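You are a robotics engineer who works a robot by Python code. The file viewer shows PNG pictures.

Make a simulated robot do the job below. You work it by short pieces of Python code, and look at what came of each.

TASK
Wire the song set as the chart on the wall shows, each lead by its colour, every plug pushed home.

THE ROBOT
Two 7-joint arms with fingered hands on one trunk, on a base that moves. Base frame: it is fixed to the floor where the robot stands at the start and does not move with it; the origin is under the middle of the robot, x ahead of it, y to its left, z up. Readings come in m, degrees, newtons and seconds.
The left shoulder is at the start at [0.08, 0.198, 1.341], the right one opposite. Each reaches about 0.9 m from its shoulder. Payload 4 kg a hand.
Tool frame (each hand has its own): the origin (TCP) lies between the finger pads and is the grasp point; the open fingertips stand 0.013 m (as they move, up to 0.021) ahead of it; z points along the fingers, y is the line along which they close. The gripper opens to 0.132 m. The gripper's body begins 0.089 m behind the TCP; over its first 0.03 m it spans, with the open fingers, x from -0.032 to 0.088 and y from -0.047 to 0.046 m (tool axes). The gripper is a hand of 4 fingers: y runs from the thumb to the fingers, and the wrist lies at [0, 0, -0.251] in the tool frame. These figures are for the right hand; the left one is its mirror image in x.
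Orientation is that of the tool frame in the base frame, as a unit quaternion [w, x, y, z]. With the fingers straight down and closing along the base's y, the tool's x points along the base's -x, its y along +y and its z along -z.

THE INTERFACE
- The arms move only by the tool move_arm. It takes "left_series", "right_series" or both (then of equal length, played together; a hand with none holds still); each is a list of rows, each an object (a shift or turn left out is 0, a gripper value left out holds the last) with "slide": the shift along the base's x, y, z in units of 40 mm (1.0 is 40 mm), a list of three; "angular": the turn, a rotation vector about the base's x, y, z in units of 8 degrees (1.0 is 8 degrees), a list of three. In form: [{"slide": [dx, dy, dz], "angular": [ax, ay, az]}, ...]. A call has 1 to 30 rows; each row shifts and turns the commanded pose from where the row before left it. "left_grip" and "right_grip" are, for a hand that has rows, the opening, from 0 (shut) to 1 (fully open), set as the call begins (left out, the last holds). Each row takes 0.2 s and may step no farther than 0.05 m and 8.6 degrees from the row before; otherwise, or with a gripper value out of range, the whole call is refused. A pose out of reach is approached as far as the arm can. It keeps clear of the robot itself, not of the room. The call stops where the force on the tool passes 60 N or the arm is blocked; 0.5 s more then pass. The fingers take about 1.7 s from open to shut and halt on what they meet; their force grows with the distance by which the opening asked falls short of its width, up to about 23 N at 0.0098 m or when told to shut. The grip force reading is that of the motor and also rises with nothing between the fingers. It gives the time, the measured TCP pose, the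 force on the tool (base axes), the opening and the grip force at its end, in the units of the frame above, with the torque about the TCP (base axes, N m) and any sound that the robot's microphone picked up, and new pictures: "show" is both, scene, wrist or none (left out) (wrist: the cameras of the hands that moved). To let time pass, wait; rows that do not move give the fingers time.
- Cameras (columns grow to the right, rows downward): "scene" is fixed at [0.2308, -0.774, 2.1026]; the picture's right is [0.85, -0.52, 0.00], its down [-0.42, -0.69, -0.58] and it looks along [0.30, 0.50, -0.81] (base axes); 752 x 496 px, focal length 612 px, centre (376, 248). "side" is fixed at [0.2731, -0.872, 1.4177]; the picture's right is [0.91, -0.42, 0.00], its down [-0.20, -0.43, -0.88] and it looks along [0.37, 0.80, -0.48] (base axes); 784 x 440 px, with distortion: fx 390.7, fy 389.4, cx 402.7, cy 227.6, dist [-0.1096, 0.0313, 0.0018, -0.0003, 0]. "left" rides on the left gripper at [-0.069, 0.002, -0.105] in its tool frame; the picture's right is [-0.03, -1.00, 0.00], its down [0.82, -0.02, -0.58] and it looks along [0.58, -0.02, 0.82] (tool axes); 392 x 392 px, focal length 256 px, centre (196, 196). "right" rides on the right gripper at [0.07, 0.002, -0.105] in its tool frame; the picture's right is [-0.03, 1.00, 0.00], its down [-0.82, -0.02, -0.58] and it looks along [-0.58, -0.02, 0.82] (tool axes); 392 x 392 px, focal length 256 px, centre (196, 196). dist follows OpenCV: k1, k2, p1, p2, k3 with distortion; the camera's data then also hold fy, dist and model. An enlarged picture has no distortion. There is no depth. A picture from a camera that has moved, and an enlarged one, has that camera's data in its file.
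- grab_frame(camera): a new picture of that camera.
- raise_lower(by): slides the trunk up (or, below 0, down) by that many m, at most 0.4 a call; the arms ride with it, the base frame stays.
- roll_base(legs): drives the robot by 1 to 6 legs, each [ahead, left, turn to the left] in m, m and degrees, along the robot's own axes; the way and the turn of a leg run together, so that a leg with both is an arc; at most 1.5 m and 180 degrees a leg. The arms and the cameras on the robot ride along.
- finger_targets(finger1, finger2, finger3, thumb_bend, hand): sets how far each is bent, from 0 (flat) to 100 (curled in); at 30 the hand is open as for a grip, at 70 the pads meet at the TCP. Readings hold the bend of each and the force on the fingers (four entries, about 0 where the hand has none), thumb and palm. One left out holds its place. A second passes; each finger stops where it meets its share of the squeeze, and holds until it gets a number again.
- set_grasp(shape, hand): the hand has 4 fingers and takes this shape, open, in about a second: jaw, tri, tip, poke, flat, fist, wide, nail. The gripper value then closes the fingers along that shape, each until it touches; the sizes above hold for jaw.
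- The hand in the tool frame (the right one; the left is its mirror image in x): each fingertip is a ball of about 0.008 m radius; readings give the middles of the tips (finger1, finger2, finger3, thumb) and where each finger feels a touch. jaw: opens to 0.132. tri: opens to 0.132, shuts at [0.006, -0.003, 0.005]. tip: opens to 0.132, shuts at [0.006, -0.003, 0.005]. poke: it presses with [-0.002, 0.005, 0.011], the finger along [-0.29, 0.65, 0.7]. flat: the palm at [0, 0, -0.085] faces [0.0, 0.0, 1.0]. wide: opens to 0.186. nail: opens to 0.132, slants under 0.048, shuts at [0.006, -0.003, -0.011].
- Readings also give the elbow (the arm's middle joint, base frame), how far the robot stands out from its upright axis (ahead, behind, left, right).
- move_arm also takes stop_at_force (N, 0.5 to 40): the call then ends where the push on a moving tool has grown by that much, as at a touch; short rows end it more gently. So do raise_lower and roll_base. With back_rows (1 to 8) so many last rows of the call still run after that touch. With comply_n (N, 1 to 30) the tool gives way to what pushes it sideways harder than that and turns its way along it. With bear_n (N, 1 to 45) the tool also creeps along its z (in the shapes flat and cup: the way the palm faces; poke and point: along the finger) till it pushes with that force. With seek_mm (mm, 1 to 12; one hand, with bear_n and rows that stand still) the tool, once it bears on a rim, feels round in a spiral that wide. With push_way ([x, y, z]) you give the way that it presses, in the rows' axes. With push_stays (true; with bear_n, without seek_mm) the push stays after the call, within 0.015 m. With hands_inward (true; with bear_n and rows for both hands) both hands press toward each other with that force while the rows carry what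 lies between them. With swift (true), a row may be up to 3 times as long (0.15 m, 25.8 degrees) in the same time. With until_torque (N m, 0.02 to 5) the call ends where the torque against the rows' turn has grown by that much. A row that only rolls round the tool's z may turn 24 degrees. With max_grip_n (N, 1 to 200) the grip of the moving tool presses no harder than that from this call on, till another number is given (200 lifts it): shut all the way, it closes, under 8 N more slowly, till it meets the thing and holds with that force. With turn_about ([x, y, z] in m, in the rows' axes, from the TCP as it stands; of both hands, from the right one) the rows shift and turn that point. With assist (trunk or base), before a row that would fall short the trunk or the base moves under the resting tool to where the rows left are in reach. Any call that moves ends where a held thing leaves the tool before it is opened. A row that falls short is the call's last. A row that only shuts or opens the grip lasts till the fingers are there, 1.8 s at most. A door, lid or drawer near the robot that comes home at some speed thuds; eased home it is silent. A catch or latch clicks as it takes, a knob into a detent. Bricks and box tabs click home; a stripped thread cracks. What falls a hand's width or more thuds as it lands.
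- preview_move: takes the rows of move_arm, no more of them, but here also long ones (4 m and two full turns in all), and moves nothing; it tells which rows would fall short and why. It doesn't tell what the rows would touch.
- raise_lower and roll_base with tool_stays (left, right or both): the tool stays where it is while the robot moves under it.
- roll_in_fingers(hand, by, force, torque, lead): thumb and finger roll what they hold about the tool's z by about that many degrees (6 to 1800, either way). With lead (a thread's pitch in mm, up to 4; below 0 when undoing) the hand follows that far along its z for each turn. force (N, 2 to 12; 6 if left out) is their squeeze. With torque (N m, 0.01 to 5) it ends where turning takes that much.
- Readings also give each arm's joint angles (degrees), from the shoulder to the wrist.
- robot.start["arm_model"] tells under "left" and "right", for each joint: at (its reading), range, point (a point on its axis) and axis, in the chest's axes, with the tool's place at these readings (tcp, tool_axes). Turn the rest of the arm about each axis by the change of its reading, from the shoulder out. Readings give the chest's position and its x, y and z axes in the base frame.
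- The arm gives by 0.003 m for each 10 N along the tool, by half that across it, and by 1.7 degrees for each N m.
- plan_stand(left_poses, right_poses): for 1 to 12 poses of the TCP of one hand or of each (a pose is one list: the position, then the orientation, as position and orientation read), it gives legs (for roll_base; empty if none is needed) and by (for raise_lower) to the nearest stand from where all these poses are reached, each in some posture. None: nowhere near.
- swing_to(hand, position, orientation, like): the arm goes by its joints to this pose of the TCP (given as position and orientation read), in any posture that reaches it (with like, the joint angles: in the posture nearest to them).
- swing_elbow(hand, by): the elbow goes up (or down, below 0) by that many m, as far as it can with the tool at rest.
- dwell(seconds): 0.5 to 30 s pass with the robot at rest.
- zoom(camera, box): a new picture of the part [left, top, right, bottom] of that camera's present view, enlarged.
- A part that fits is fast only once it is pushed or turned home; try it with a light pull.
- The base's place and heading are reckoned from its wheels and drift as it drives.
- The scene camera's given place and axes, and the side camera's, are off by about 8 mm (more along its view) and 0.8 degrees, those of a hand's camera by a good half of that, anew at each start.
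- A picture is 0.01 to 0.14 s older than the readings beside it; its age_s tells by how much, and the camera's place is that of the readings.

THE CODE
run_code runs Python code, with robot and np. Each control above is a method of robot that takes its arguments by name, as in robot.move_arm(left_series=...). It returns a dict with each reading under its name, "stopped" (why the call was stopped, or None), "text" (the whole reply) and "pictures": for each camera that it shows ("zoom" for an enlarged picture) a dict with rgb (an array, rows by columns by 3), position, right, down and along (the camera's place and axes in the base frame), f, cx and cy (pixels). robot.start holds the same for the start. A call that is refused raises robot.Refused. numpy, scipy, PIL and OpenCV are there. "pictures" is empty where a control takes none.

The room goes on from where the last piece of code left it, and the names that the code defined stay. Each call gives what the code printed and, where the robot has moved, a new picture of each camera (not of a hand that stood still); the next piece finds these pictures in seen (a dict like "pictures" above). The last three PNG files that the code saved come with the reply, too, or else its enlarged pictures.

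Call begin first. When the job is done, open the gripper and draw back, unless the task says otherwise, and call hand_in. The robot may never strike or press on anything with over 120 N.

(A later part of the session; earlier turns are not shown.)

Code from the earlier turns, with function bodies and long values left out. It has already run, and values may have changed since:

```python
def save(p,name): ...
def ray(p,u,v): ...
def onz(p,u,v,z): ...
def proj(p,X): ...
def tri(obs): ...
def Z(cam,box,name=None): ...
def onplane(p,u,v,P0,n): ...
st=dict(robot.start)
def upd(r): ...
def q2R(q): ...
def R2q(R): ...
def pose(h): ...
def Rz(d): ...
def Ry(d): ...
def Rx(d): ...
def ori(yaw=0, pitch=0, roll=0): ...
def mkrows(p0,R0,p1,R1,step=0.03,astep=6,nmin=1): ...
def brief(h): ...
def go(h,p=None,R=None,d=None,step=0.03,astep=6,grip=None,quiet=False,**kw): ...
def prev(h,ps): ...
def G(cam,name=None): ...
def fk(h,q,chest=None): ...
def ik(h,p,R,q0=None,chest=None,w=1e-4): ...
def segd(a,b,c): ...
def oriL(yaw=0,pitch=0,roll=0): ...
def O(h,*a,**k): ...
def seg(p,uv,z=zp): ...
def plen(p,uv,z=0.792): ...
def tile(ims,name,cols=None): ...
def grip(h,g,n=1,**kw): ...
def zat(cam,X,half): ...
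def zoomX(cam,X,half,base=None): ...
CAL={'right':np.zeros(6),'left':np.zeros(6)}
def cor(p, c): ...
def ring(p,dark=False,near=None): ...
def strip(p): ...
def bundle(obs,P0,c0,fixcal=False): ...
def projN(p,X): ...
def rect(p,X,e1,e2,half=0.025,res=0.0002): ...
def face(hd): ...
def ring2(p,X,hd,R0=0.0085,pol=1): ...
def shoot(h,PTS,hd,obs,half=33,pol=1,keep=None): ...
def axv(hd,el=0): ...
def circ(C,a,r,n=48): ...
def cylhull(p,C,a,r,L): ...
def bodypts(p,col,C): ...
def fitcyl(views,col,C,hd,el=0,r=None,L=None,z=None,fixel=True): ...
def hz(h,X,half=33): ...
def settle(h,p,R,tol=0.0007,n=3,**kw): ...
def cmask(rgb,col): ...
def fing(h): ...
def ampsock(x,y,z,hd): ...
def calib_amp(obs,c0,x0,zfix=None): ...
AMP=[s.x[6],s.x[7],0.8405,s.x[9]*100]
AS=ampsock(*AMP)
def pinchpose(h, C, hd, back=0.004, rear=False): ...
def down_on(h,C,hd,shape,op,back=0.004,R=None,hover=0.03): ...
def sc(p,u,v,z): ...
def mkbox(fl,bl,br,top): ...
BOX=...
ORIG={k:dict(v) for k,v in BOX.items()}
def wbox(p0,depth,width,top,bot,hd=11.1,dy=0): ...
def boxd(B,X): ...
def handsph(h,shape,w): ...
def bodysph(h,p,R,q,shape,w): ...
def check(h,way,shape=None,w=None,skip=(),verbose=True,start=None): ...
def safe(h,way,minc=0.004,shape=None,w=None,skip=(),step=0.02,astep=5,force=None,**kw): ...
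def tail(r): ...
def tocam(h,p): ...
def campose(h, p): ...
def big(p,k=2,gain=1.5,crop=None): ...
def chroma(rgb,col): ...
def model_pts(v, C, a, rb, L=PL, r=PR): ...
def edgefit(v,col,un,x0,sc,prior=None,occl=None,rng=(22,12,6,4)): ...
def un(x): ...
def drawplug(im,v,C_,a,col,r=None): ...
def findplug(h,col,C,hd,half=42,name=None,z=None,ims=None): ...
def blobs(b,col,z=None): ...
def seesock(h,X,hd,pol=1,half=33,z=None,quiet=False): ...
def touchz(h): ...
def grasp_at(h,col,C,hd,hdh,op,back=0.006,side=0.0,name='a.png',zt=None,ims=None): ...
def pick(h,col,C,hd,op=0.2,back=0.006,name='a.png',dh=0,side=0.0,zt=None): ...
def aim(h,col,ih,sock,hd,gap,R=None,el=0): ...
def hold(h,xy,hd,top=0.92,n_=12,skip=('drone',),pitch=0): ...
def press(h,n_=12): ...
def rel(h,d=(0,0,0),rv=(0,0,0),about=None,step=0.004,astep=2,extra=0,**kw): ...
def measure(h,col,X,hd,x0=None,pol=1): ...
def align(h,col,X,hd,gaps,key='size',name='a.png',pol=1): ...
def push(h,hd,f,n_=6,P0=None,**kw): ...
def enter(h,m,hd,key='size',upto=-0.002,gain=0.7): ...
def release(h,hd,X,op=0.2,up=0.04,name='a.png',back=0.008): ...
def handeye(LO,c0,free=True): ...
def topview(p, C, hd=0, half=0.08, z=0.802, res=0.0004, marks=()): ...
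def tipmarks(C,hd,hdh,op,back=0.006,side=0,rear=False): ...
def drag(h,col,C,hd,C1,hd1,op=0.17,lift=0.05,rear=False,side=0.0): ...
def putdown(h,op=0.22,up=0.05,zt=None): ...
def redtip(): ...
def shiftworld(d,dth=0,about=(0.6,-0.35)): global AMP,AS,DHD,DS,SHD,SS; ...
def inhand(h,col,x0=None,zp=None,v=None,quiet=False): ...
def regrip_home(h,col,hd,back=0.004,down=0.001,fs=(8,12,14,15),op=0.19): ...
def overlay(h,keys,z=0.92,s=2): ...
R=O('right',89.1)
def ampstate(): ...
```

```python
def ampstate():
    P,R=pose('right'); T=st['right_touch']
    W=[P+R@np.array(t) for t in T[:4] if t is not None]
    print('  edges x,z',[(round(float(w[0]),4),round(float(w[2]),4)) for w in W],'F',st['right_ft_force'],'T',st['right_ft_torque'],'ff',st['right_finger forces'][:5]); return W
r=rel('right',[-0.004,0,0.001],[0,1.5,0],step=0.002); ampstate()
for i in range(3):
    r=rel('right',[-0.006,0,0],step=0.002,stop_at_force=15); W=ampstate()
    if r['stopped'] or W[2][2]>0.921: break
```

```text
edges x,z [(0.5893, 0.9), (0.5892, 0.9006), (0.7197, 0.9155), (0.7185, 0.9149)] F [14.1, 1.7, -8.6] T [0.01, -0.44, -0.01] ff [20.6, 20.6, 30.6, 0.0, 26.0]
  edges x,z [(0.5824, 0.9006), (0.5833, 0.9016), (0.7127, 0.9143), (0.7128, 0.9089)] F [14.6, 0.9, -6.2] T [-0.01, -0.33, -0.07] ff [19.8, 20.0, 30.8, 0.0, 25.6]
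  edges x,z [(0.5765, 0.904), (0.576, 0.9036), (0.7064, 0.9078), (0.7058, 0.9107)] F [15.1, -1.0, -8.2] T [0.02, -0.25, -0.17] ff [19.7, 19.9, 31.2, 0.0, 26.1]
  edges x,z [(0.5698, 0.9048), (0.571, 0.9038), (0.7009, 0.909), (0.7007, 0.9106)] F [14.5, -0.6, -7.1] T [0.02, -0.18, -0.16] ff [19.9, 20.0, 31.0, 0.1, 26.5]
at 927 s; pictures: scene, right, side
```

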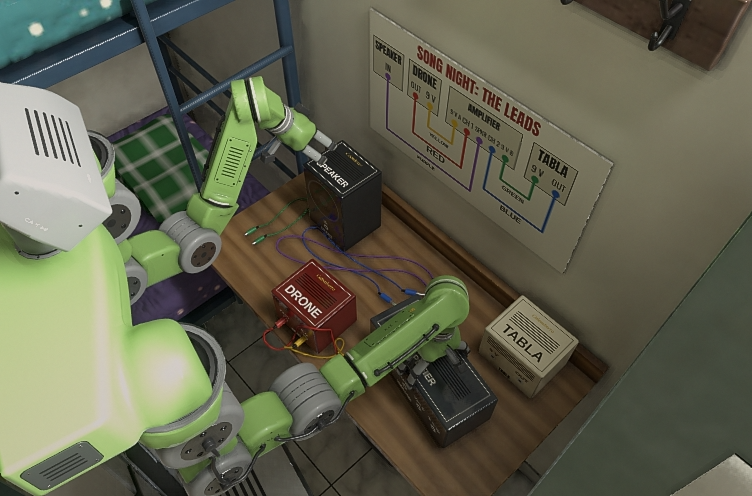

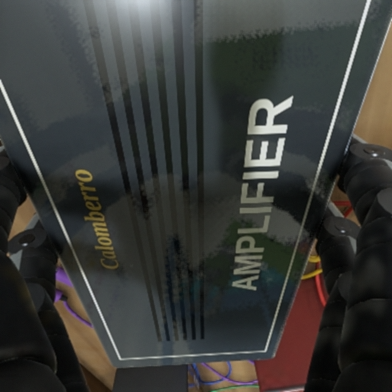

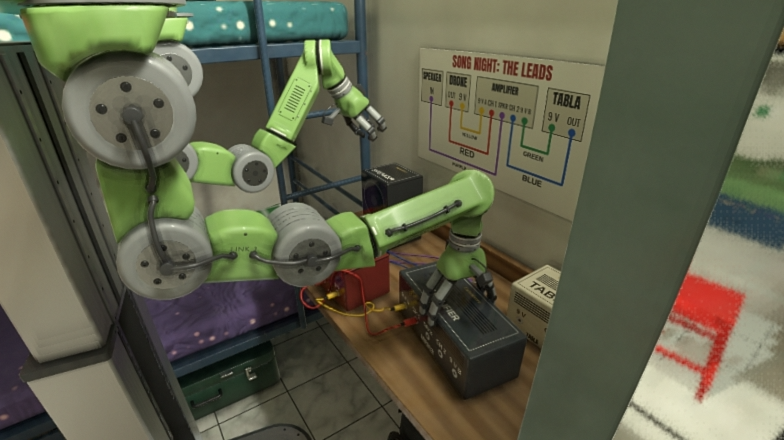

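```python
print(brief('right')); fing('right')
def ampslide(d,yaw=0,n=5):
    # hand already gripping, unloaded
    sg=np.sign(d[0]); u=np.array([d[0],d[1],0])/np.linalg.norm(d)
    rel('right',u*0.008+[0,0,0.003],[0,-3*sg,0],step=0.002); ampstate()
    for i in range(n):
        r=rel('right',np.r_[d[:2],0]/n,[0,0,yaw/n],step=0.003,stop_at_force=15); W=ampstate()
        if r['stopped'] or min(w[2] for w in W[:2])>0.9165 or min(w[2] for w in W[2:])>0.919: print('stop'); break
    rel('right',-u*0.008+[0,0,-0.003],[0,3*sg,0],step=0.002,extra=1); ampstate()
rel('right',[0.009,0,-0.004],[0,-3,0],step=0.002,extra=1); W=ampstate()
grip('right',0.87,n=3); 
c=np.mean(W,axis=0); print(c,brief('right'))
```

```text
right t=927.4 p=[ 0.6296 -0.3669  0.9026] z=[-0.041  0.005 -0.999] x=[-0.017 -1.    -0.004] F=[14.5, -0.6, -7.1] w=0.1285 g=23.4 stop=None
  tips [[0.0177, 0.0641, 0.0074], [-0.0187, 0.0639, 0.0079], [-0.018, -0.0766, 0.0029], [0.0188, -0.0767, 0.0017]] ff [19.9, 20.0, 31.0, 0.1, 26.5, 0.1] bend [36.0, 36.0, 28.0, 32.0] touch [[0.0178, 0.0595, 0.0002], [-0.018, 0.0589, 0.0013], [-0.0182, -0.0707, -0.0092], [0.0184, -0.071, -0.011]]
  edges x,z [(0.5696, 0.9047), (0.5702, 0.9047), (0.6997, 0.909), (0.7005, 0.9111)] F [-2.2, -1.9, 6.0] T [0.05, 0.59, -0.24] ff [24.1, 24.3, 25.0, 0.0, 21.5]
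[ 0.635  -0.3678  0.9074] right t=931.8 p=[ 0.632  -0.368   0.9024] z=[-0.023  0.003 -1.   ] x=[-0.017 -1.    -0.003] F=[0.0, 0.2, -0.2] w=0.1629 g=0.2 stop=None
at 932 s; pictures: scene, right, side
```

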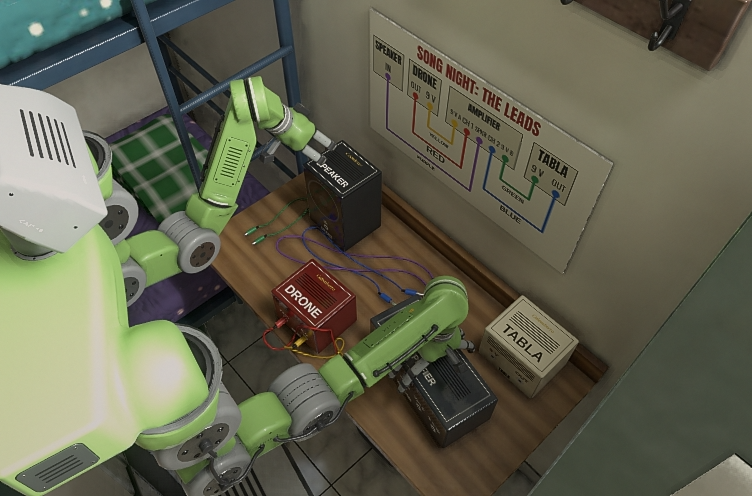

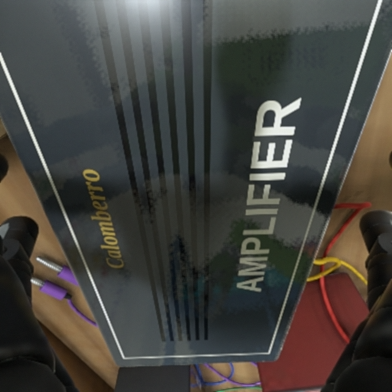

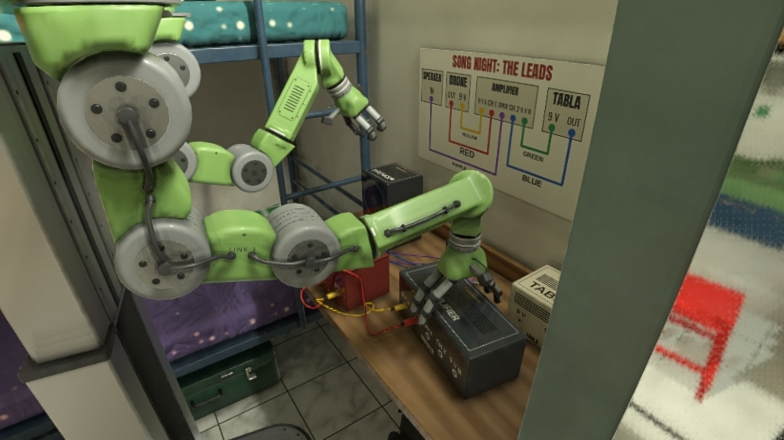

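```python
go('right',[0.635,-0.374,0.897],O('right',89),step=0.004,stop_at_force=4,quiet=True)
grip('right',0.3,n=8,max_grip_n=200); ampstate()
ampslide(np.array([-0.05,0.0]),yaw=-5,n=6); W=ampstate(); print(brief('right'))
grip('right',0.87,n=3); go('right',d=[0,0,0.08],step=0.015)
c=np.mean(W,axis=0); P,R=pose('right'); print(c,np.degrees(np.arctan2(-R[1,0],-R[0,0])))
```

```text
edges x,z [(0.5716, 0.9142), (0.5715, 0.9155), (0.7019, 0.915), (0.7009, 0.9154)] F [-5.0, -1.1, 5.0] T [0.11, 0.1, 0.0] ff [27.2, 27.4, 25.2, 0.0, 23.3]
  edges x,z [(0.5714, 0.9158), (0.572, 0.9158), (0.7023, 0.9159), (0.701, 0.9155)] F [11.0, -0.2, -3.4] T [0.22, -0.38, -0.24] ff [21.9, 21.6, 29.7, 0.0, 26.0]
  edges x,z [(0.5677, 0.9144), (0.5684, 0.9143), (0.6987, 0.9157), (0.6981, 0.9156)] F [18.2, -0.1, -1.7] T [0.2, 0.01, -0.04] ff [22.4, 21.5, 31.7, 0.1, 29.5]
  edges x,z [(0.5592, 0.9149), (0.5603, 0.9139), (0.6905, 0.9156), (0.6891, 0.9162)] F [18.3, -0.7, 0.6] T [0.14, -0.03, -0.09] ff [21.3, 20.3, 31.5, 0.1, 29.3]
  edges x,z [(0.5514, 0.915), (0.5538, 0.9146), (0.6831, 0.9188), (0.6817, 0.9194)] F [20.0, -4.1, 2.1] T [0.17, -0.14, -0.2] ff [20.5, 19.7, 31.9, 0.1, 29.5]
  edges x,z [(0.5441, 0.901), (0.5463, 0.916), (0.6753, 0.9192), (0.673, 0.9199)] F [20.2, -2.1, 2.0] T [0.07, -0.24, -0.18] ff [19.9, 19.0, 31.8, 0.0, 29.3]
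stop
  edges x,z [(0.5456, 0.9145), (0.5478, 0.9133), (0.6779, 0.9164), (0.675, 0.9165)] F [9.2, -6.1, 12.1] T [0.08, 1.48, 0.14] ff [22.8, 22.6, 27.5, 0.1, 23.1]
  edges x,z [(0.5456, 0.9145), (0.5478, 0.9133), (0.6779, 0.9164), (0.675, 0.9165)] F [9.2, -6.1, 12.1] T [0.08, 1.48, 0.14] ff [22.8, 22.6, 27.5, 0.1, 23.1]
right t=942.0 p=[ 0.6075 -0.3754  0.8995] z=[-0.01  0.01 -1.  ] x=[-0.075 -0.997 -0.01 ] F=[9.2, -6.1, 12.1] w=0.1257 g=22.8 stop=None
right t=946.4 p=[ 0.6035 -0.3737  0.9727] z=[-0.038  0.011 -0.999] x=[-0.075 -0.997 -0.008] F=[0.1, -0.6, -0.3] w=0.1621 g=0.0 stop=None err 9.6 mm 0.0 deg
[ 0.6116 -0.3765  0.9152] 85.69447809515204
at 946 s; pictures: scene, right, side
```

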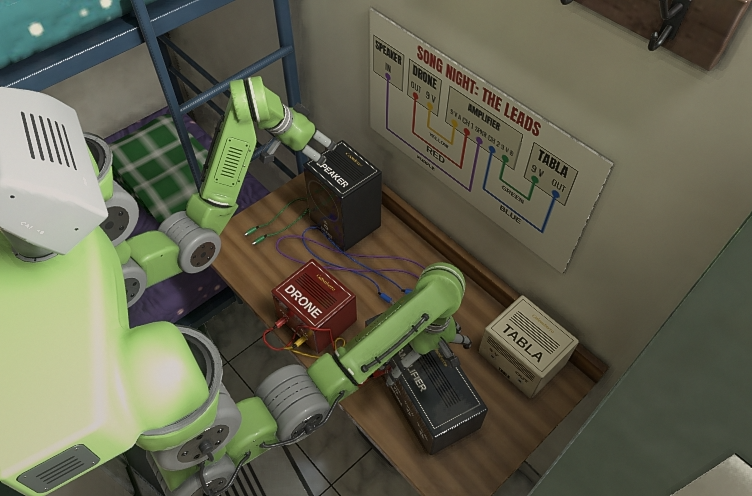

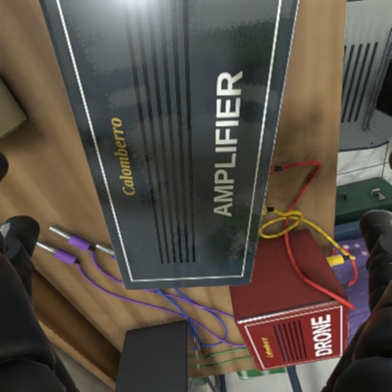

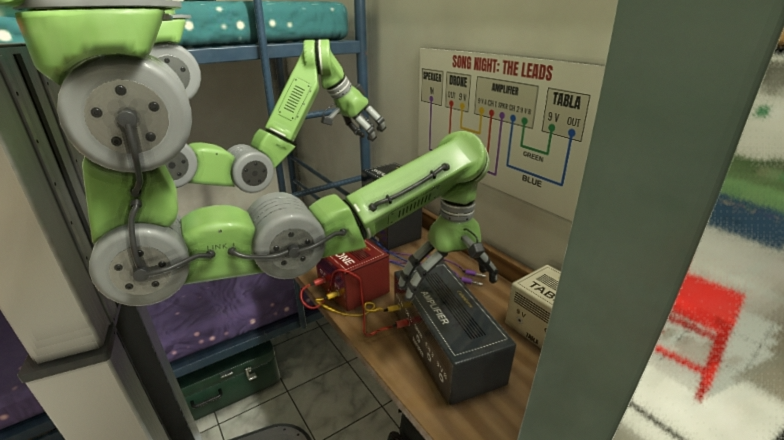

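```python
def ampslide(d,yaw=0,n=5,lift=7):
    sg=np.sign(d[0]); u=np.array([d[0],d[1],0])/np.linalg.norm(d); up=0
    rel('right',u*0.008+[0,0,0.003],[0,-3*sg,0],step=0.002); ampstate(); up=0.003
    for i in range(n):
        dz=float(np.clip((lift+st['right_ft_force'][2])*0.0004,-0.001,0.003)); up+=dz
        r=rel('right',np.r_[d[:2],0]/n+[0,0,dz],[0,0,yaw/n],step=0.003,stop_at_force=20); W=ampstate()
        if r['stopped'] or len(W)<4 or max(w[2] for w in W)>0.922 or pose('right')[0][2]>0.909: print('stop'); break
    rel('right',-u*0.008+[0,0,-min(up,0.005)],[0,2.5*sg,0],step=0.002,extra=1); return ampstate()
def ampgrab(c,hd):
    R=O('right',hd+90); t=np.r_[c[:2],0.897]
    go('right',t+[0,0,0.04],R,quiet=True); settle('right',t+[0,0,0.04],R,tol=0.0015,n=2); r=go('right',t,R,step=0.006,stop_at_force=4,quiet=True); assert not r['stopped']
    grip('right',0.3,n=8,max_grip_n=200); ampstate()
ampgrab([0.611,-0.376],-4.3)
W=ampslide(np.array([-0.028,0.0]),yaw=-2,n=4); print(brief('right'))
grip('right',0.87,n=3); go('right',d=[0,0,0.08],step=0.015)
c=np.mean(W,axis=0); print(c)
```

```text
edges x,z [(0.5481, 0.9152), (0.5504, 0.9151), (0.6798, 0.9149), (0.677, 0.9152)] F [1.7, -1.7, 5.2] T [0.01, 0.1, 0.0] ff [24.0, 23.7, 26.1, 0.1, 23.1]
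  edges x,z [(0.5477, 0.9151), (0.5494, 0.914), (0.6799, 0.914), (0.6769, 0.914)] F [14.5, 0.8, -3.3] T [0.01, -0.86, -0.07] ff [21.1, 19.9, 30.6, 0.1, 27.0]
  edges x,z [(0.5412, 0.9146), (0.5441, 0.896), (0.6737, 0.9087), (0.6714, 0.9143)] F [15.0, 0.1, -7.8] T [-0.06, -0.56, -0.11] ff [20.7, 20.2, 31.5, 0.0, 28.9]
  edges x,z [(0.5333, 0.9144), (0.536, 0.8958), (0.6658, 0.909), (0.6633, 0.9141)] F [15.4, -2.9, -4.5] T [0.01, -0.44, -0.12] ff [20.0, 19.8, 31.4, 0.1, 28.9]
  edges x,z [(0.5282, 0.8998), (0.5311, 0.8987), (0.6605, 0.9092), (0.6571, 0.9147)] F [16.6, -1.7, -5.0] T [0.01, -0.44, -0.1] ff [19.5, 19.4, 31.7, 0.1, 28.7]
  edges x,z [(0.5192, 0.9019), (0.524, 0.902), (0.6531, 0.9091), (0.649, 0.9142)] F [15.5, -1.1, -7.8] T [-0.07, -0.24, -0.14] ff [19.9, 19.6, 31.3, 0.1, 27.2]
  edges x,z [(0.5189, 0.9008), (0.5234, 0.8994), (0.6523, 0.9091), (0.6486, 0.9137)] F [-0.1, -3.1, 9.5] T [0.04, 0.39, -0.04] ff [24.2, 23.7, 25.3, 0.0, 23.0]
right t=958.7 p=[ 0.5817 -0.3799  0.9012] z=[-0.021 -0.    -1.   ] x=[-0.114 -0.993  0.003] F=[-0.1, -3.1, 9.5] w=0.1266 g=22.1 stop=None
right t=963.1 p=[ 0.5815 -0.3767  0.9791] z=[-0.007  0.002 -1.   ] x=[-0.114 -0.993 -0.001] F=[0.3, 0.0, -0.1] w=0.1612 g=0.0 stop=None err 4.1 mm 0.8 deg
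[ 0.5858 -0.3807  0.9058]
at 963 s; pictures: scene, right, side
```

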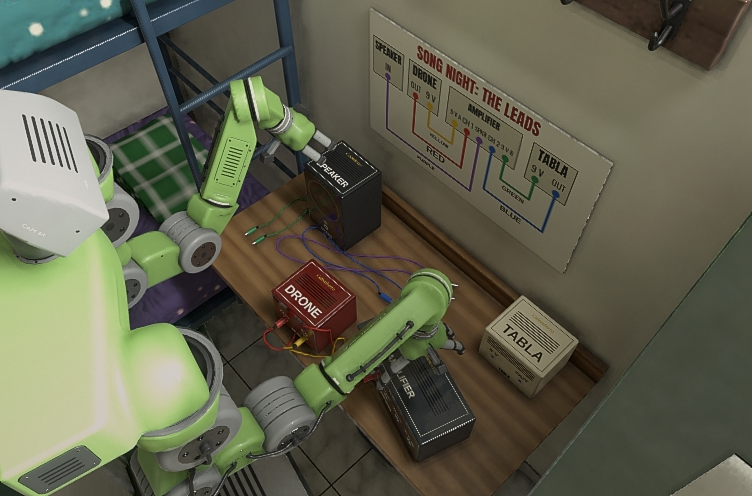

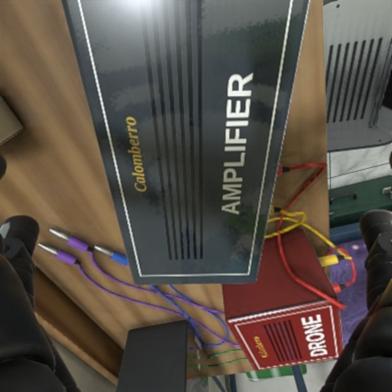

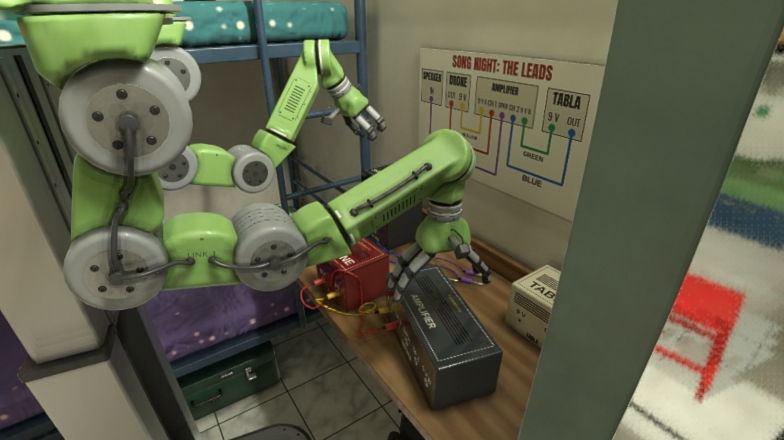

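```python
def setamp(c,hd):
    global AS,AMP
    BOX['amp']['c']=np.array(c[:2],float); BOX['amp']['hd']=hd
    f=np.r_[c[:2],0.8405]-axv(hd)*0.065
    AS={k:f+axv(hd+90)*0.055*(2-i) for i,k in enumerate(['9VA','CH1','SPKR','CH2','9VB'])}; AMP=[*AS['SPKR'],hd]
for k in('amp','tabla','drone'): BOX[k]['top']=0.916
setamp([0.5875,-0.367],-6.8)
im=overlay('right',('amp','drone'),z=0.915)
upd(robot.set_grasp(shape='jaw',hand='right')); grip('right',0.7)
assert safe('right',[((0.64,-0.42,1.0),O('right',45)),((0.69,-0.452,0.96),O('right',11))])
tile([im,overlay('right',('amp','tabla'),z=0.915)],'a.png')
```

```text
clear {'amp': (0.032, 'hand', 1, 1.0)} ik 0.0 [  5.  16.  52.  39. 129. 136.  23.]
right t=970.1 p=[ 0.6896 -0.4534  0.9613] z=[-0.002 -0.004 -1.   ] x=[-0.981 -0.195  0.002] F=[-0.2, -0.7, -0.5] w=0.092 g=0.1 stop=None err 2.0 mm 0.4 deg
at 970 s; pictures: scene, right, side, a.png
```

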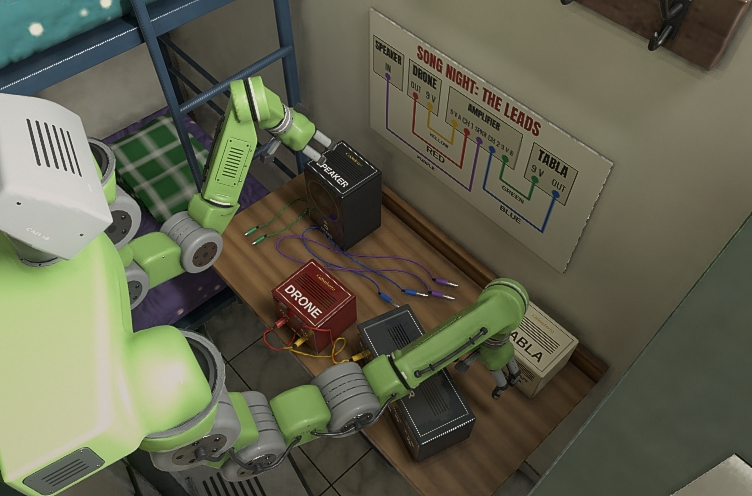

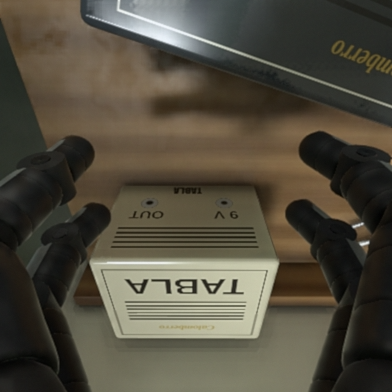

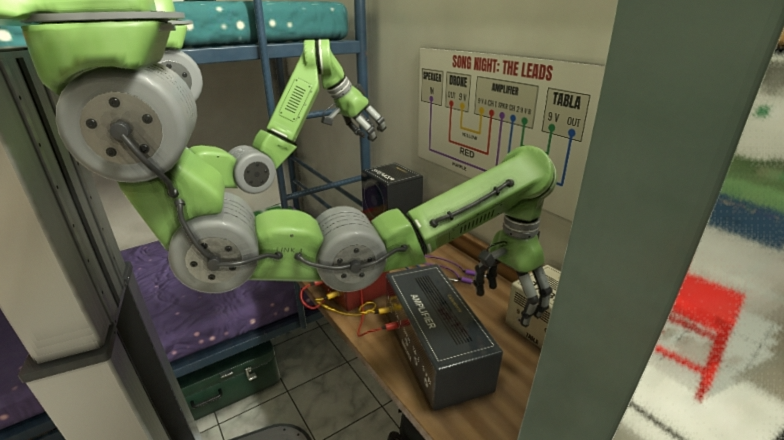

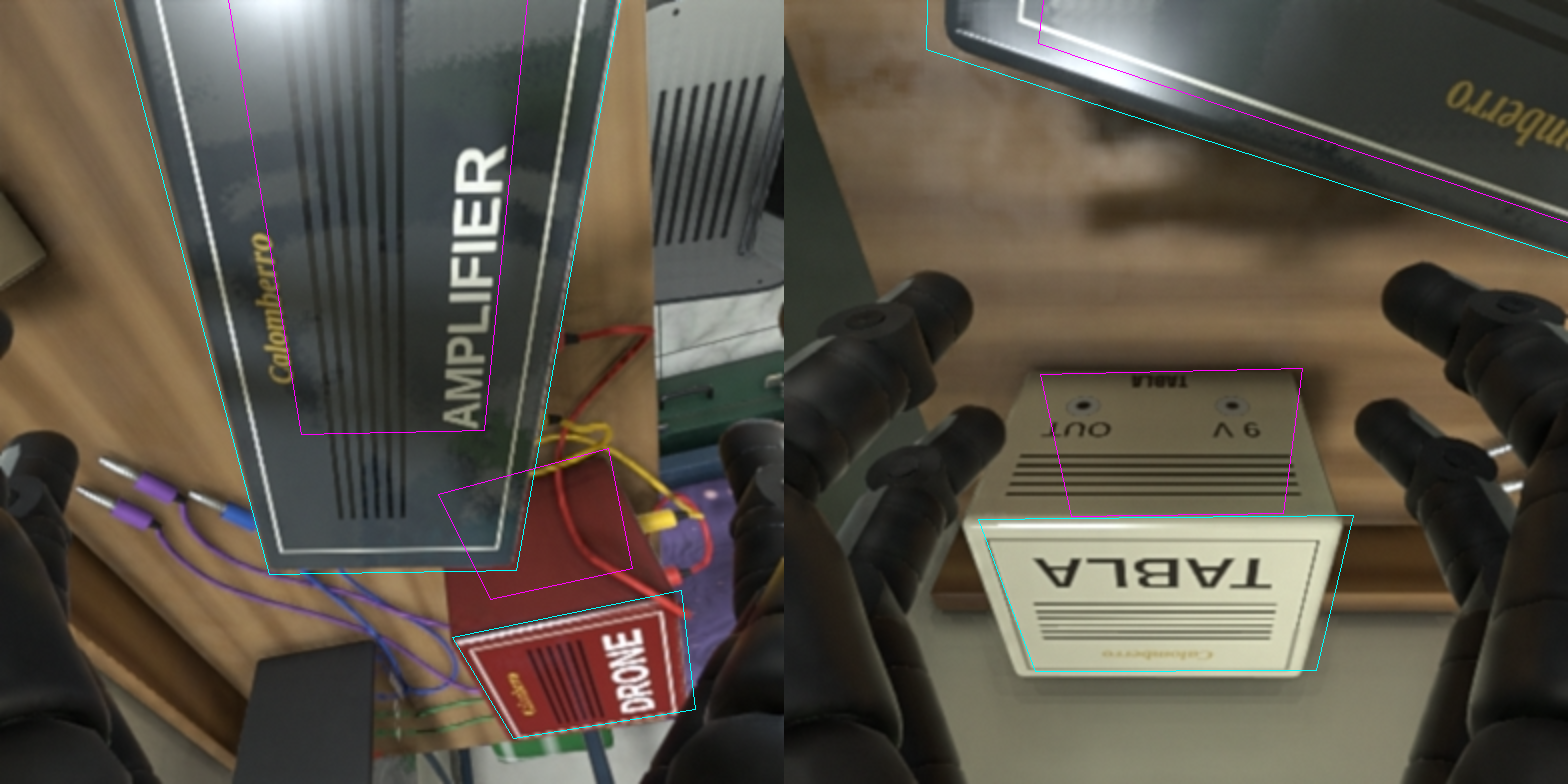

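```python
BOX['tabla']['c']=BOX['tabla']['c']+np.array([0.001,-0.007]); ORIG['tabla']['c']=BOX['tabla']['c'].copy()
THD=11.3
b=cor(G('right'),CAL['right']); TS={'OUT':onz(b,149.5,203,0.841),'9V':onz(b,224,203,0.841)}; print(TS)
obsT=[]; keep=[]
print(shoot('right',TS,THD,obsT,pol=-1,keep=keep))
for p_,g_ in [((0.735,-0.475,0.90),0.4),((0.735,-0.42,0.865),0.4)]:
    grip('right',g_)
    assert safe('right',[(p_,O('right',11))],minc=0.002)
    print(shoot('right',TS,THD,obsT,pol=-1,keep=keep))
tile([big(k,1) for k in keep[-4:]],'a.png')
```

```text
{'OUT': array([ 0.7922, -0.4895,  0.841 ]), '9V': array([ 0.7784, -0.4103,  0.841 ])}
[('OUT', 0.92, np.float64(3.72)), ('9V', 0.91, np.float64(3.24))]
clear {'tabla': (0.03, 'hand', 0, 1.0), 'amp': (0.031, 'hand', 0, 0.2)} ik 0.0 [  7.  35.  24.  38. 139. 120.  31.]
right t=973.2 p=[ 0.7343 -0.4748  0.8996] z=[ 0.    -0.002 -1.   ] x=[-0.982 -0.187  0.   ] F=[-0.2, -0.4, 0.2] w=0.0524 g=0.1 stop=None err 0.8 mm 0.2 deg
[('OUT', 0.91, np.float64(3.72))]
clear {'tabla': (0.017, 'hand', 0, 1.0)} ik 0.0 [  1.  36.  16.  41. 142. 114.  40.]
right t=975.6 p=[ 0.7341 -0.4191  0.8643] z=[-0.008  0.001 -1.   ] x=[-0.982 -0.187  0.008] F=[0.5, 0.2, 0.3] w=0.0524 g=0.0 stop=None err 1.5 mm 0.5 deg
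[('9V', 0.87, np.float64(3.24))]
at 976 s; pictures: scene, right, side, a.png
```

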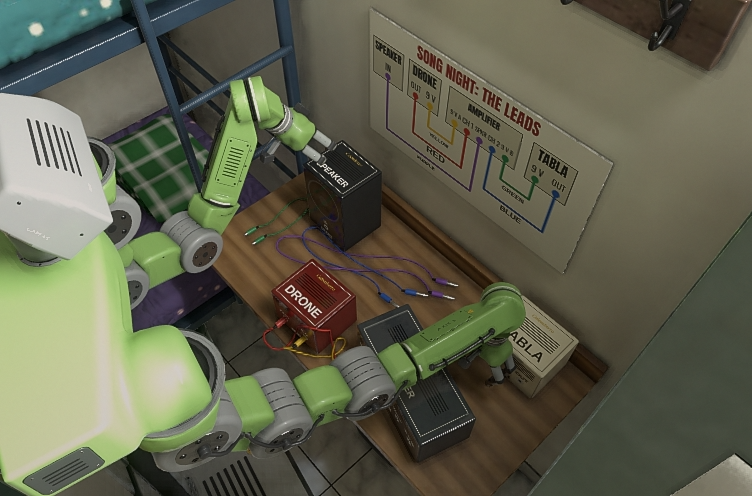

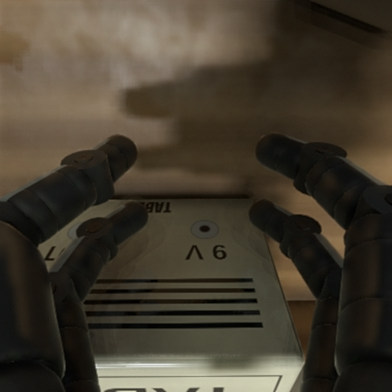

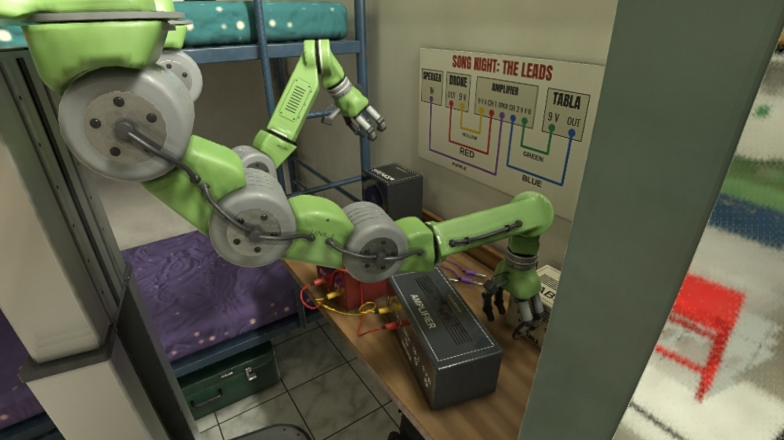

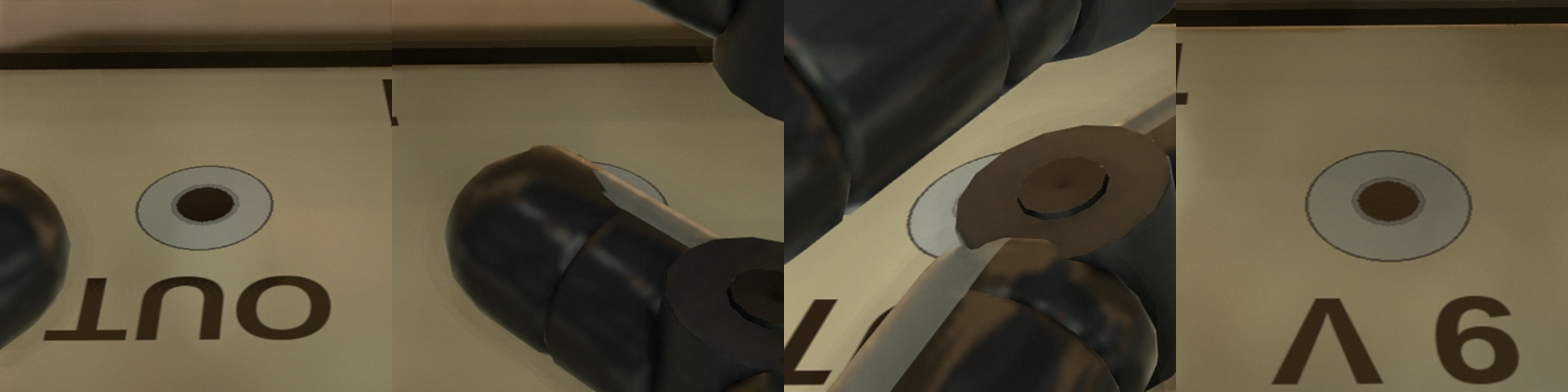

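```python
c_,TS2,res=bundle(obsT,TS,CAL['right'],fixcal=True); print(TS2,res.round(2))
for k,p,u,v in obsT: print(k,onz(cor(p,CAL['right']),u,v,0.841))
d=TS2['9V']-TS2['OUT']; print(np.linalg.norm(d),np.degrees(np.arctan2(d[1],d[0]))-90)
assert safe('right',[((0.725,-0.41,0.97),O('right',11)),((0.73,-0.25,0.97),O('right',-20)),((0.74,-0.14,0.93),O('right',-50))])
grip('right',0.8)
b=cor(G('right'),CAL['right']); bl=blobs(b,'blue')
tile([topview(b,(0.74,-0.16),0,half=0.16,res=0.0004)],'a.png')
```

```text
{'9V': array([ 0.7785, -0.4094,  0.8409]), 'OUT': array([ 0.7872, -0.4886,  0.8475])} [[-0.07  0.27]
 [ 0.58  0.37]
 [ 0.07 -0.28]
 [-0.58 -0.36]]
OUT [ 0.7919 -0.4893  0.841 ]
9V [ 0.7781 -0.4101  0.841 ]
OUT [ 0.7927 -0.4887  0.841 ]
9V [ 0.7788 -0.4088  0.841 ]
0.07990130551842968 6.2749667736289325
clear {'tabla': (0.019, 'hand', 0, 0.14)} ik 0.0 [-25.  74. -11.  21. 149. 101. 134.]
right t=981.4 p=[ 0.7416 -0.1424  0.9291] z=[-0.002  0.001 -1.   ] x=[-0.642  0.767  0.002] F=[0.6, 0.6, 0.1] w=0.0525 g=0.0 stop=None err 3.0 mm 0.1 deg
blue [ 0.6662 -0.1051  0.8067] 52 110
blue [ 0.6687 -0.1316  0.8067] 108 855
blue [ 0.7306 -0.1525  0.8067] 132 542
blue [ 0.8146 -0.1688  0.8067] 131 273
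blue [ 0.7833 -0.1941  0.8067] 131 263
at 983 s; pictures: scene, right, side, a.png
```

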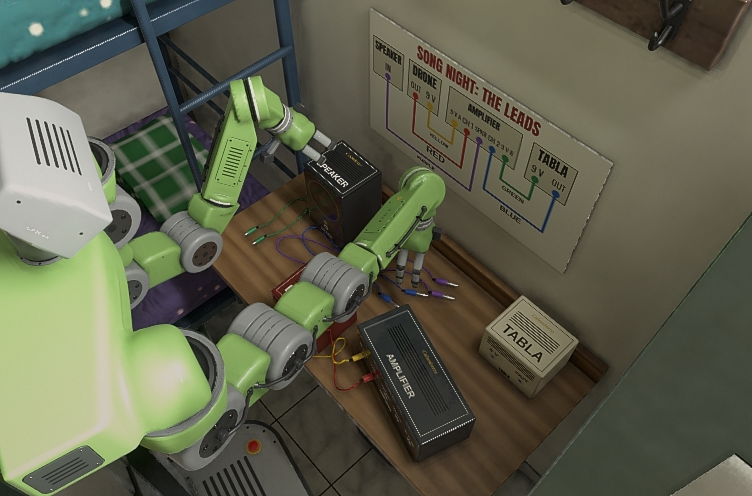

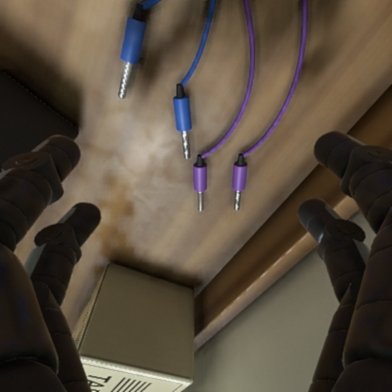

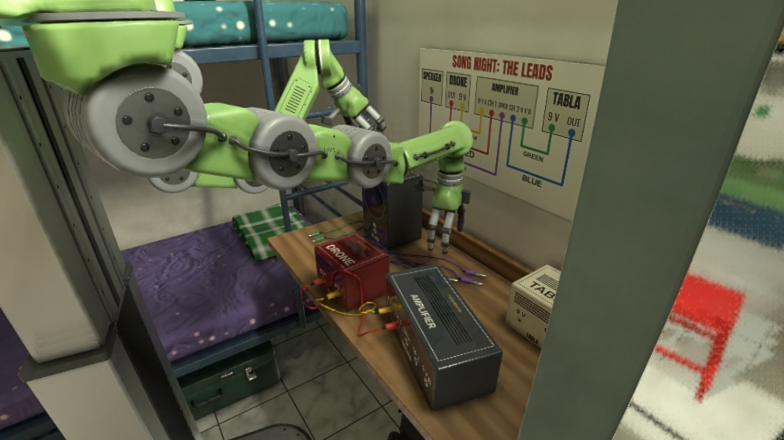

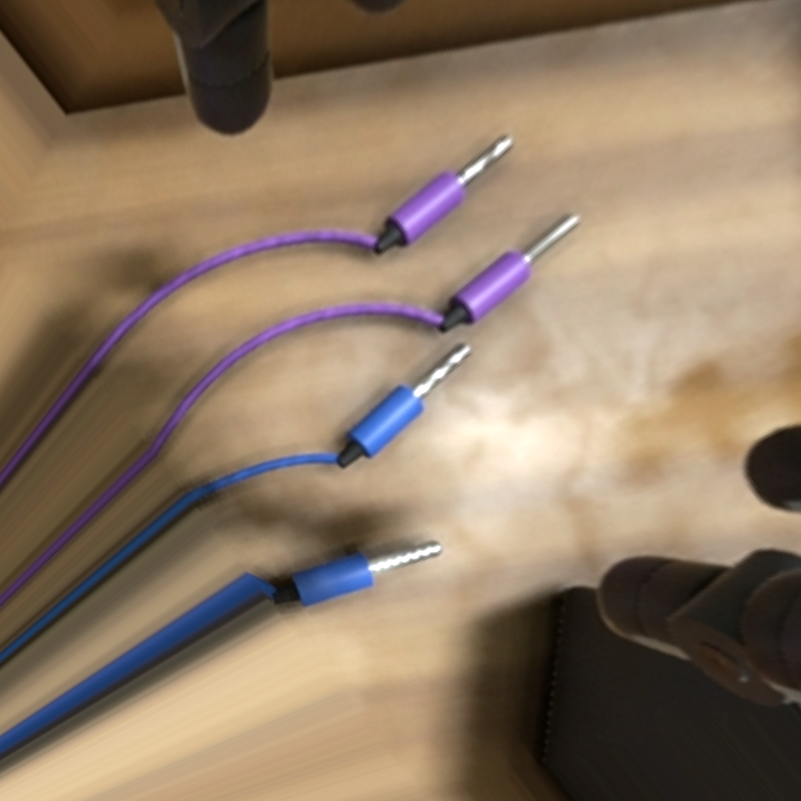

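```python
TS={'9V':np.array([0.7785,-0.4094,0.841]),'OUT':np.array([0.7923,-0.489,0.841])}; THD=10.3; TS0={k:v.copy() for k,v in TS.items()}
assert safe('right',[((0.72,-0.22,0.96),O('right',-45))])
r=upd(robot.roll_base(legs=[[0.05,0.05,0]])); print(r['stopped'],st['robot x, y, heading'],brief('right'))
grip('right',0.45)
assert safe('right',[((0.775,-0.185,0.87),O('right',-49))],minc=0.002)
ims=[]; f2=findplug('right','purple',(0.7833,-0.1941),-49,half=40,ims=ims)
b=cor(G('right'),CAL['right']); bl=blobs(b,'purple')
tile(ims+[topview(b,f2['C'],f2['hd'],marks=tipmarks(f2['C'],f2['hd'],f2['hd'],0.17,back=0,rear=True))],'a.png')
```

```text
clear {'amp': (0.019, 'hand', 0, 0.6)} ik 0.0 [-19.  42.  16.  49. 129. 135. 103.]
right t=984.9 p=[ 0.7178 -0.2175  0.961 ] z=[ 0.002 -0.005 -1.   ] x=[-0.704  0.711 -0.005] F=[-0.4, -0.4, -0.1] w=0.1053 g=0.0 stop=None err 3.5 mm 0.4 deg
None [0.1429, -0.1563, -0.0] right t=986.5 p=[ 0.7716 -0.1667  0.9579] z=[-0.002 -0.01  -1.   ] x=[-0.702  0.712 -0.006] F=[-0.7, -0.6, -0.1] w=0.1053 g=0.0 stop=None
clear {} ik 0.0 [-17.  46.   3.  43. 143. 113. 119.]
right t=990.2 p=[ 0.7766 -0.1844  0.8703] z=[-0.001 -0.002 -1.   ] x=[-0.657  0.754 -0.001] F=[-0.3, 0.6, 0.5] w=0.0595 g=0.0 stop=None err 1.7 mm 0.1 deg
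purple C [ 0.7846 -0.1932  0.8067] hd -50.9 rms 0.047
purple [ 0.7701 -0.1159  0.8067] 110 726
purple [ 0.7927 -0.081   0.8067] 123 218
purple [ 0.7851 -0.1942  0.8067] 129 788
purple [ 0.8162 -0.1686  0.8067] 131 799
purple [ 0.7089 -0.4024  0.8067] 106 94
purple [ 0.7622 -0.4581  0.8067] 112 104
at 990 s; pictures: scene, right, left, side, a.png
```

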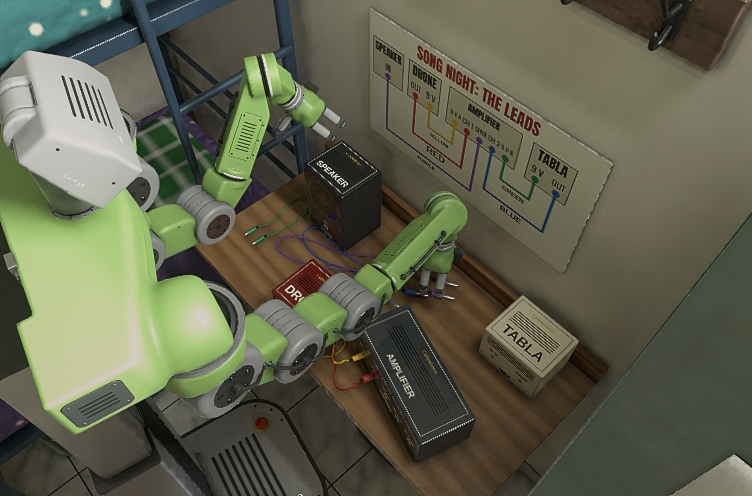

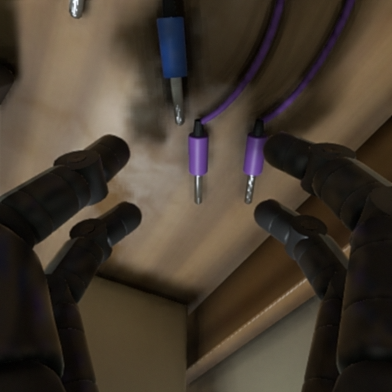

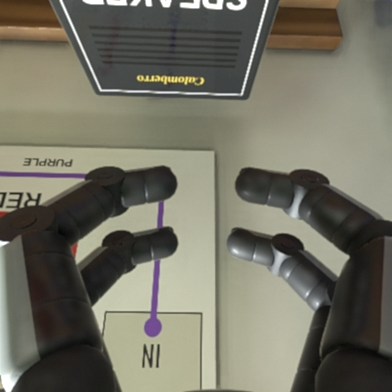

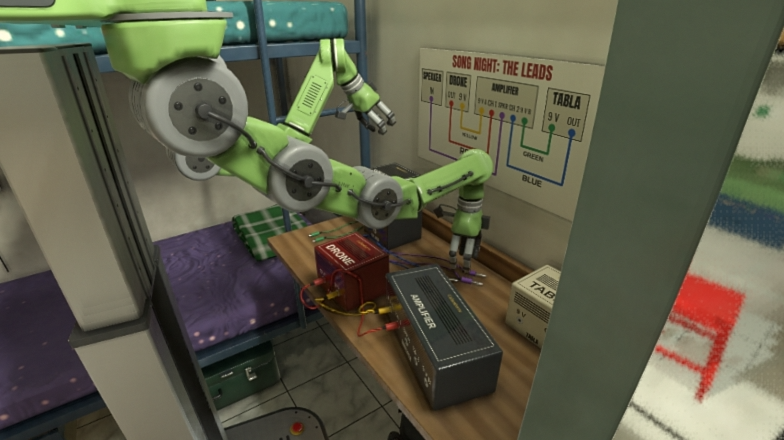

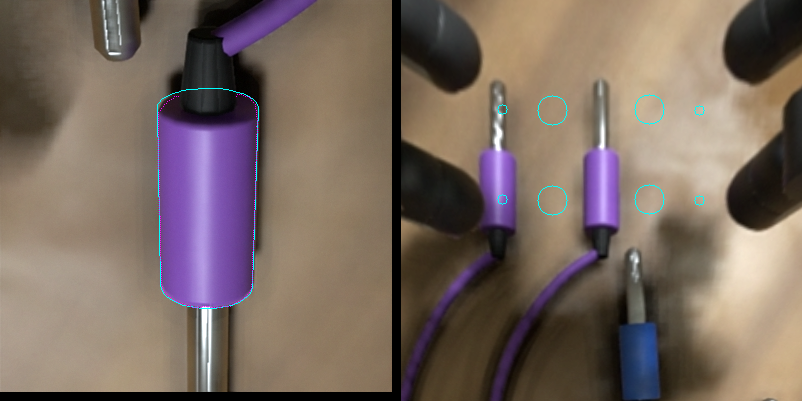

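```python
ok=drag('right','purple',f2['C'],f2['hd'],(0.785,-0.262),-60,op=0.17,lift=0.05,rear=True)
grip('right',0.5)
go('right',[0.765,-0.225,0.88],O('right',-58))
b=cor(G('right'),CAL['right']); bl=blobs(b,'purple')
tile([topview(b,(0.77,-0.22),-60,half=0.14,res=0.0004)],'a.png')
```

```text
clear {} ik 0.0046 [ -8.  47.  -1.  46. 143. 113. 121.]
NO
right t=991.7 p=[ 0.7652 -0.2256  0.879 ] z=[ 0.001  0.002 -1.   ] x=[-0.531  0.847  0.001] F=[-0.5, 0.1, -0.5] w=0.0653 g=0.0 stop=None err 1.2 mm 0.2 deg
purple [ 0.7748 -0.1421  0.8067] 92 488
purple [ 0.8134 -0.1668  0.8067] 130 1103
purple [ 0.7831 -0.1923  0.8067] 134 994
at 992 s; pictures: scene, right, side, a.png
```

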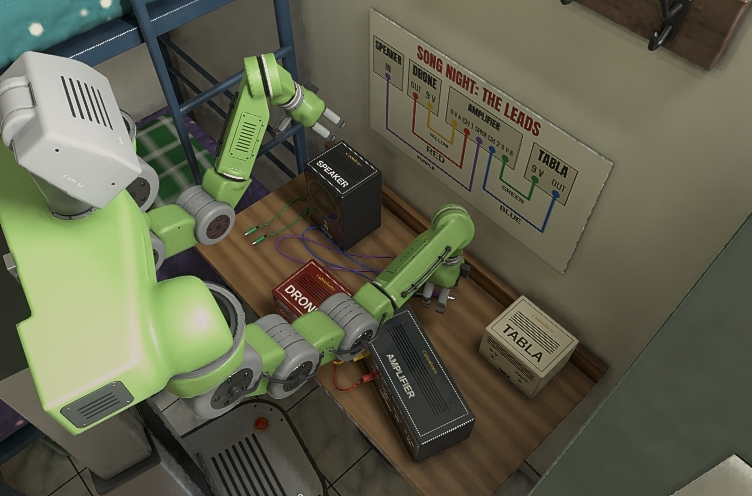

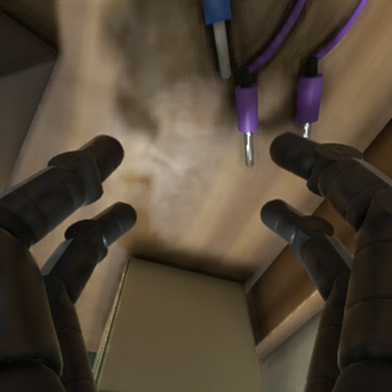

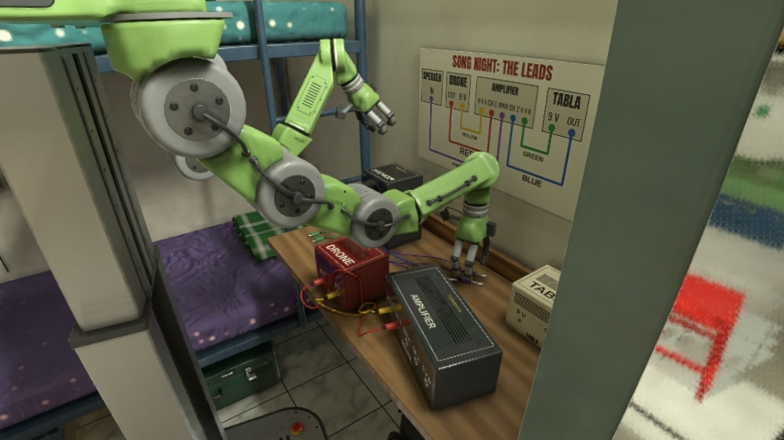

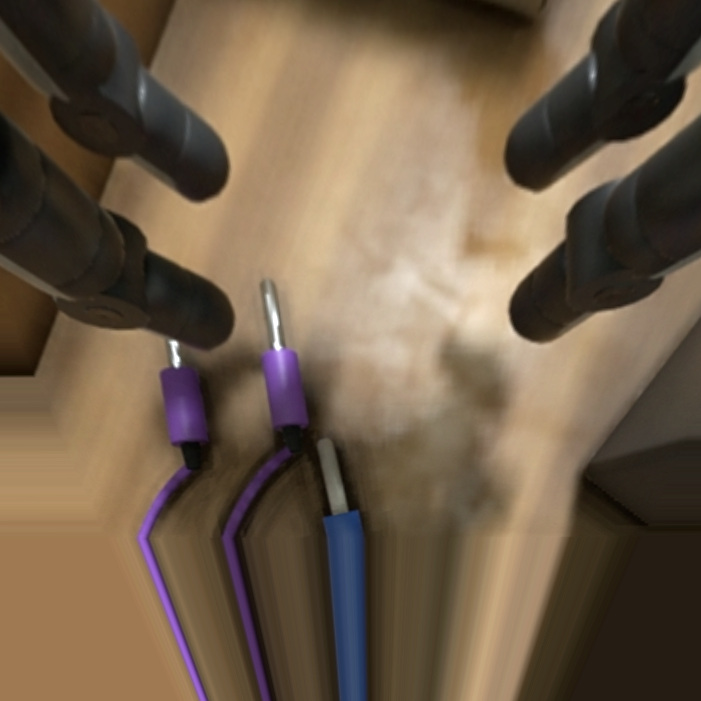

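```python
assert safe('right',[((0.775,-0.19,0.93),O('right',-51))])
r=upd(robot.raise_lower(by=-0.05)); print(st['chest position'],brief('right'),brief('left'))
grip('right',0.3)
ims=[]; f2=findplug('right','purple',f2['C'],f2['hd'],half=40,ims=ims)
ok=drag('right','purple',f2['C'],f2['hd'],(0.785,-0.262),-60,op=0.17,lift=0.05,rear=True)
if ok:
    grip('right',0.5)
    go('right',[0.765,-0.225,0.88],O('right',-58))
b=cor(G('right'),CAL['right']); bl=blobs(b,'purple')
tile([topview(b,(0.77,-0.22),-60,half=0.14,res=0.0004)],'a.png')
```

```text
clear {} ik 0.0 [-17.  43.  10.  50. 134. 129. 112.]
right t=992.8 p=[ 0.7741 -0.1893  0.9301] z=[ 0.    -0.004 -1.   ] x=[-0.627  0.779 -0.004] F=[-0.3, 0.4, 0.2] w=0.0653 g=0.0 stop=None err 1.1 mm 0.3 deg
[0.146, -0.1595, 1.2947] right t=994.0 p=[ 0.7738 -0.1885  0.8812] z=[ 0.001 -0.003 -1.   ] x=[-0.627  0.779 -0.003] F=[-0.4, 0.3, -0.1] w=0.0653 g=0.1 stop=None left t=994.0 p=[0.6907 0.1519 1.1008] z=[ 0.564  0.096 -0.82 ] x=[0.807 0.145 0.572] F=[0.1, -0.1, -0.9] w=0.0251 g=0.1 stop=None
purple C [ 0.7838 -0.1936  0.8067] hd -50.7 rms 0.026
clear {} ik 0.0 [ -8.  45.   4.  52. 135. 126. 113.]
right t=1000.5 p=[ 0.7953 -0.2079  0.8173] z=[ 0.011  0.004 -1.   ] x=[-0.632  0.775 -0.004] F=[-0.4, 0.4, 0.1] w=0.0232 g=0.0 stop=None
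  tips [[0.0181, 0.0184, 0.0049], [-0.0178, 0.0202, 0.0043], [-0.0178, -0.0196, 0.0051], [0.0183, -0.0196, 0.0048]] ff [0.0, 0.0, 0.0, 0.1, 0.0, 0.1] bend [63.0, 63.0, 63.0, 63.0] touch [[0.0184, 0.0611, 0.0017], [-0.0186, 0.0608, 0.003], [-0.0177, -0.0688, -0.0094], [0.0191, -0.0693, -0.0139]]
right t=1003.5 p=[ 0.7964 -0.2084  0.8159] z=[ 0.012  0.001 -1.   ] x=[-0.632  0.775 -0.006] F=[0.1, 0.3, 2.8] w=0.0071 g=6.8 stop=None
  tips [[0.0185, 0.013, 0.0048], [-0.018, 0.0048, 0.0036], [-0.0179, -0.0048, 0.0044], [0.019, -0.0126, 0.0047]] ff [6.8, 5.2, 5.2, 0.0, 6.9, 0.1] bend [67.0, 71.0, 72.0, 67.0] touch [[0.0187, 0.0074, 0.0061], [-0.0177, 0.0027, 0.0099], [-0.0171, -0.0022, 0.0097], [0.0196, -0.0065, 0.0058]]
right t=1005.8 p=[ 0.7917 -0.2766  0.8171] z=[-0.001 -0.002 -1.   ] x=[-0.501  0.865 -0.001] F=[0.0, 2.1, 2.1] w=0.0065 g=7.4 stop=None err 2.5 mm 0.2 deg
  tips [[0.0185, 0.013, 0.0048], [-0.0187, 0.0057, 0.0036], [-0.0179, -0.0044, 0.0034], [0.019, -0.0126, 0.0047]] ff [6.8, 5.2, 4.4, 0.0, 6.3, 0.0] bend [67.0, 71.0, 72.0, 67.0] touch [[0.0192, 0.0071, 0.0065], [-0.0182, 0.0031, 0.0101], [-0.0153, -0.0018, 0.0104], [0.019, -0.0058, 0.0063]]
right t=1008.2 p=[ 0.7918 -0.279   0.8677] z=[ 0.001 -0.003 -1.   ] x=[-0.501  0.865 -0.003] F=[0.0, -1.6, 0.5] w=0.0255 g=0.0 stop=None err 2.9 mm 0.1 deg
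right t=1010.1 p=[ 0.7667 -0.2229  0.8774] z=[ 0.003 -0.004 -1.   ] x=[-0.526  0.85  -0.004] F=[0.1, 0.2, 0.3] w=0.0658 g=0.0 stop=None err 3.7 mm 0.4 deg
purple [ 0.7594 -0.1537  0.8067] 120 347
purple [ 0.7682 -0.1721  0.8067] 114 118
purple [ 0.8151 -0.1676  0.8067] 130 1119
purple [ 0.781  -0.2622  0.8067] 122 597
at 1010 s; pictures: scene, left, side, a.png
```

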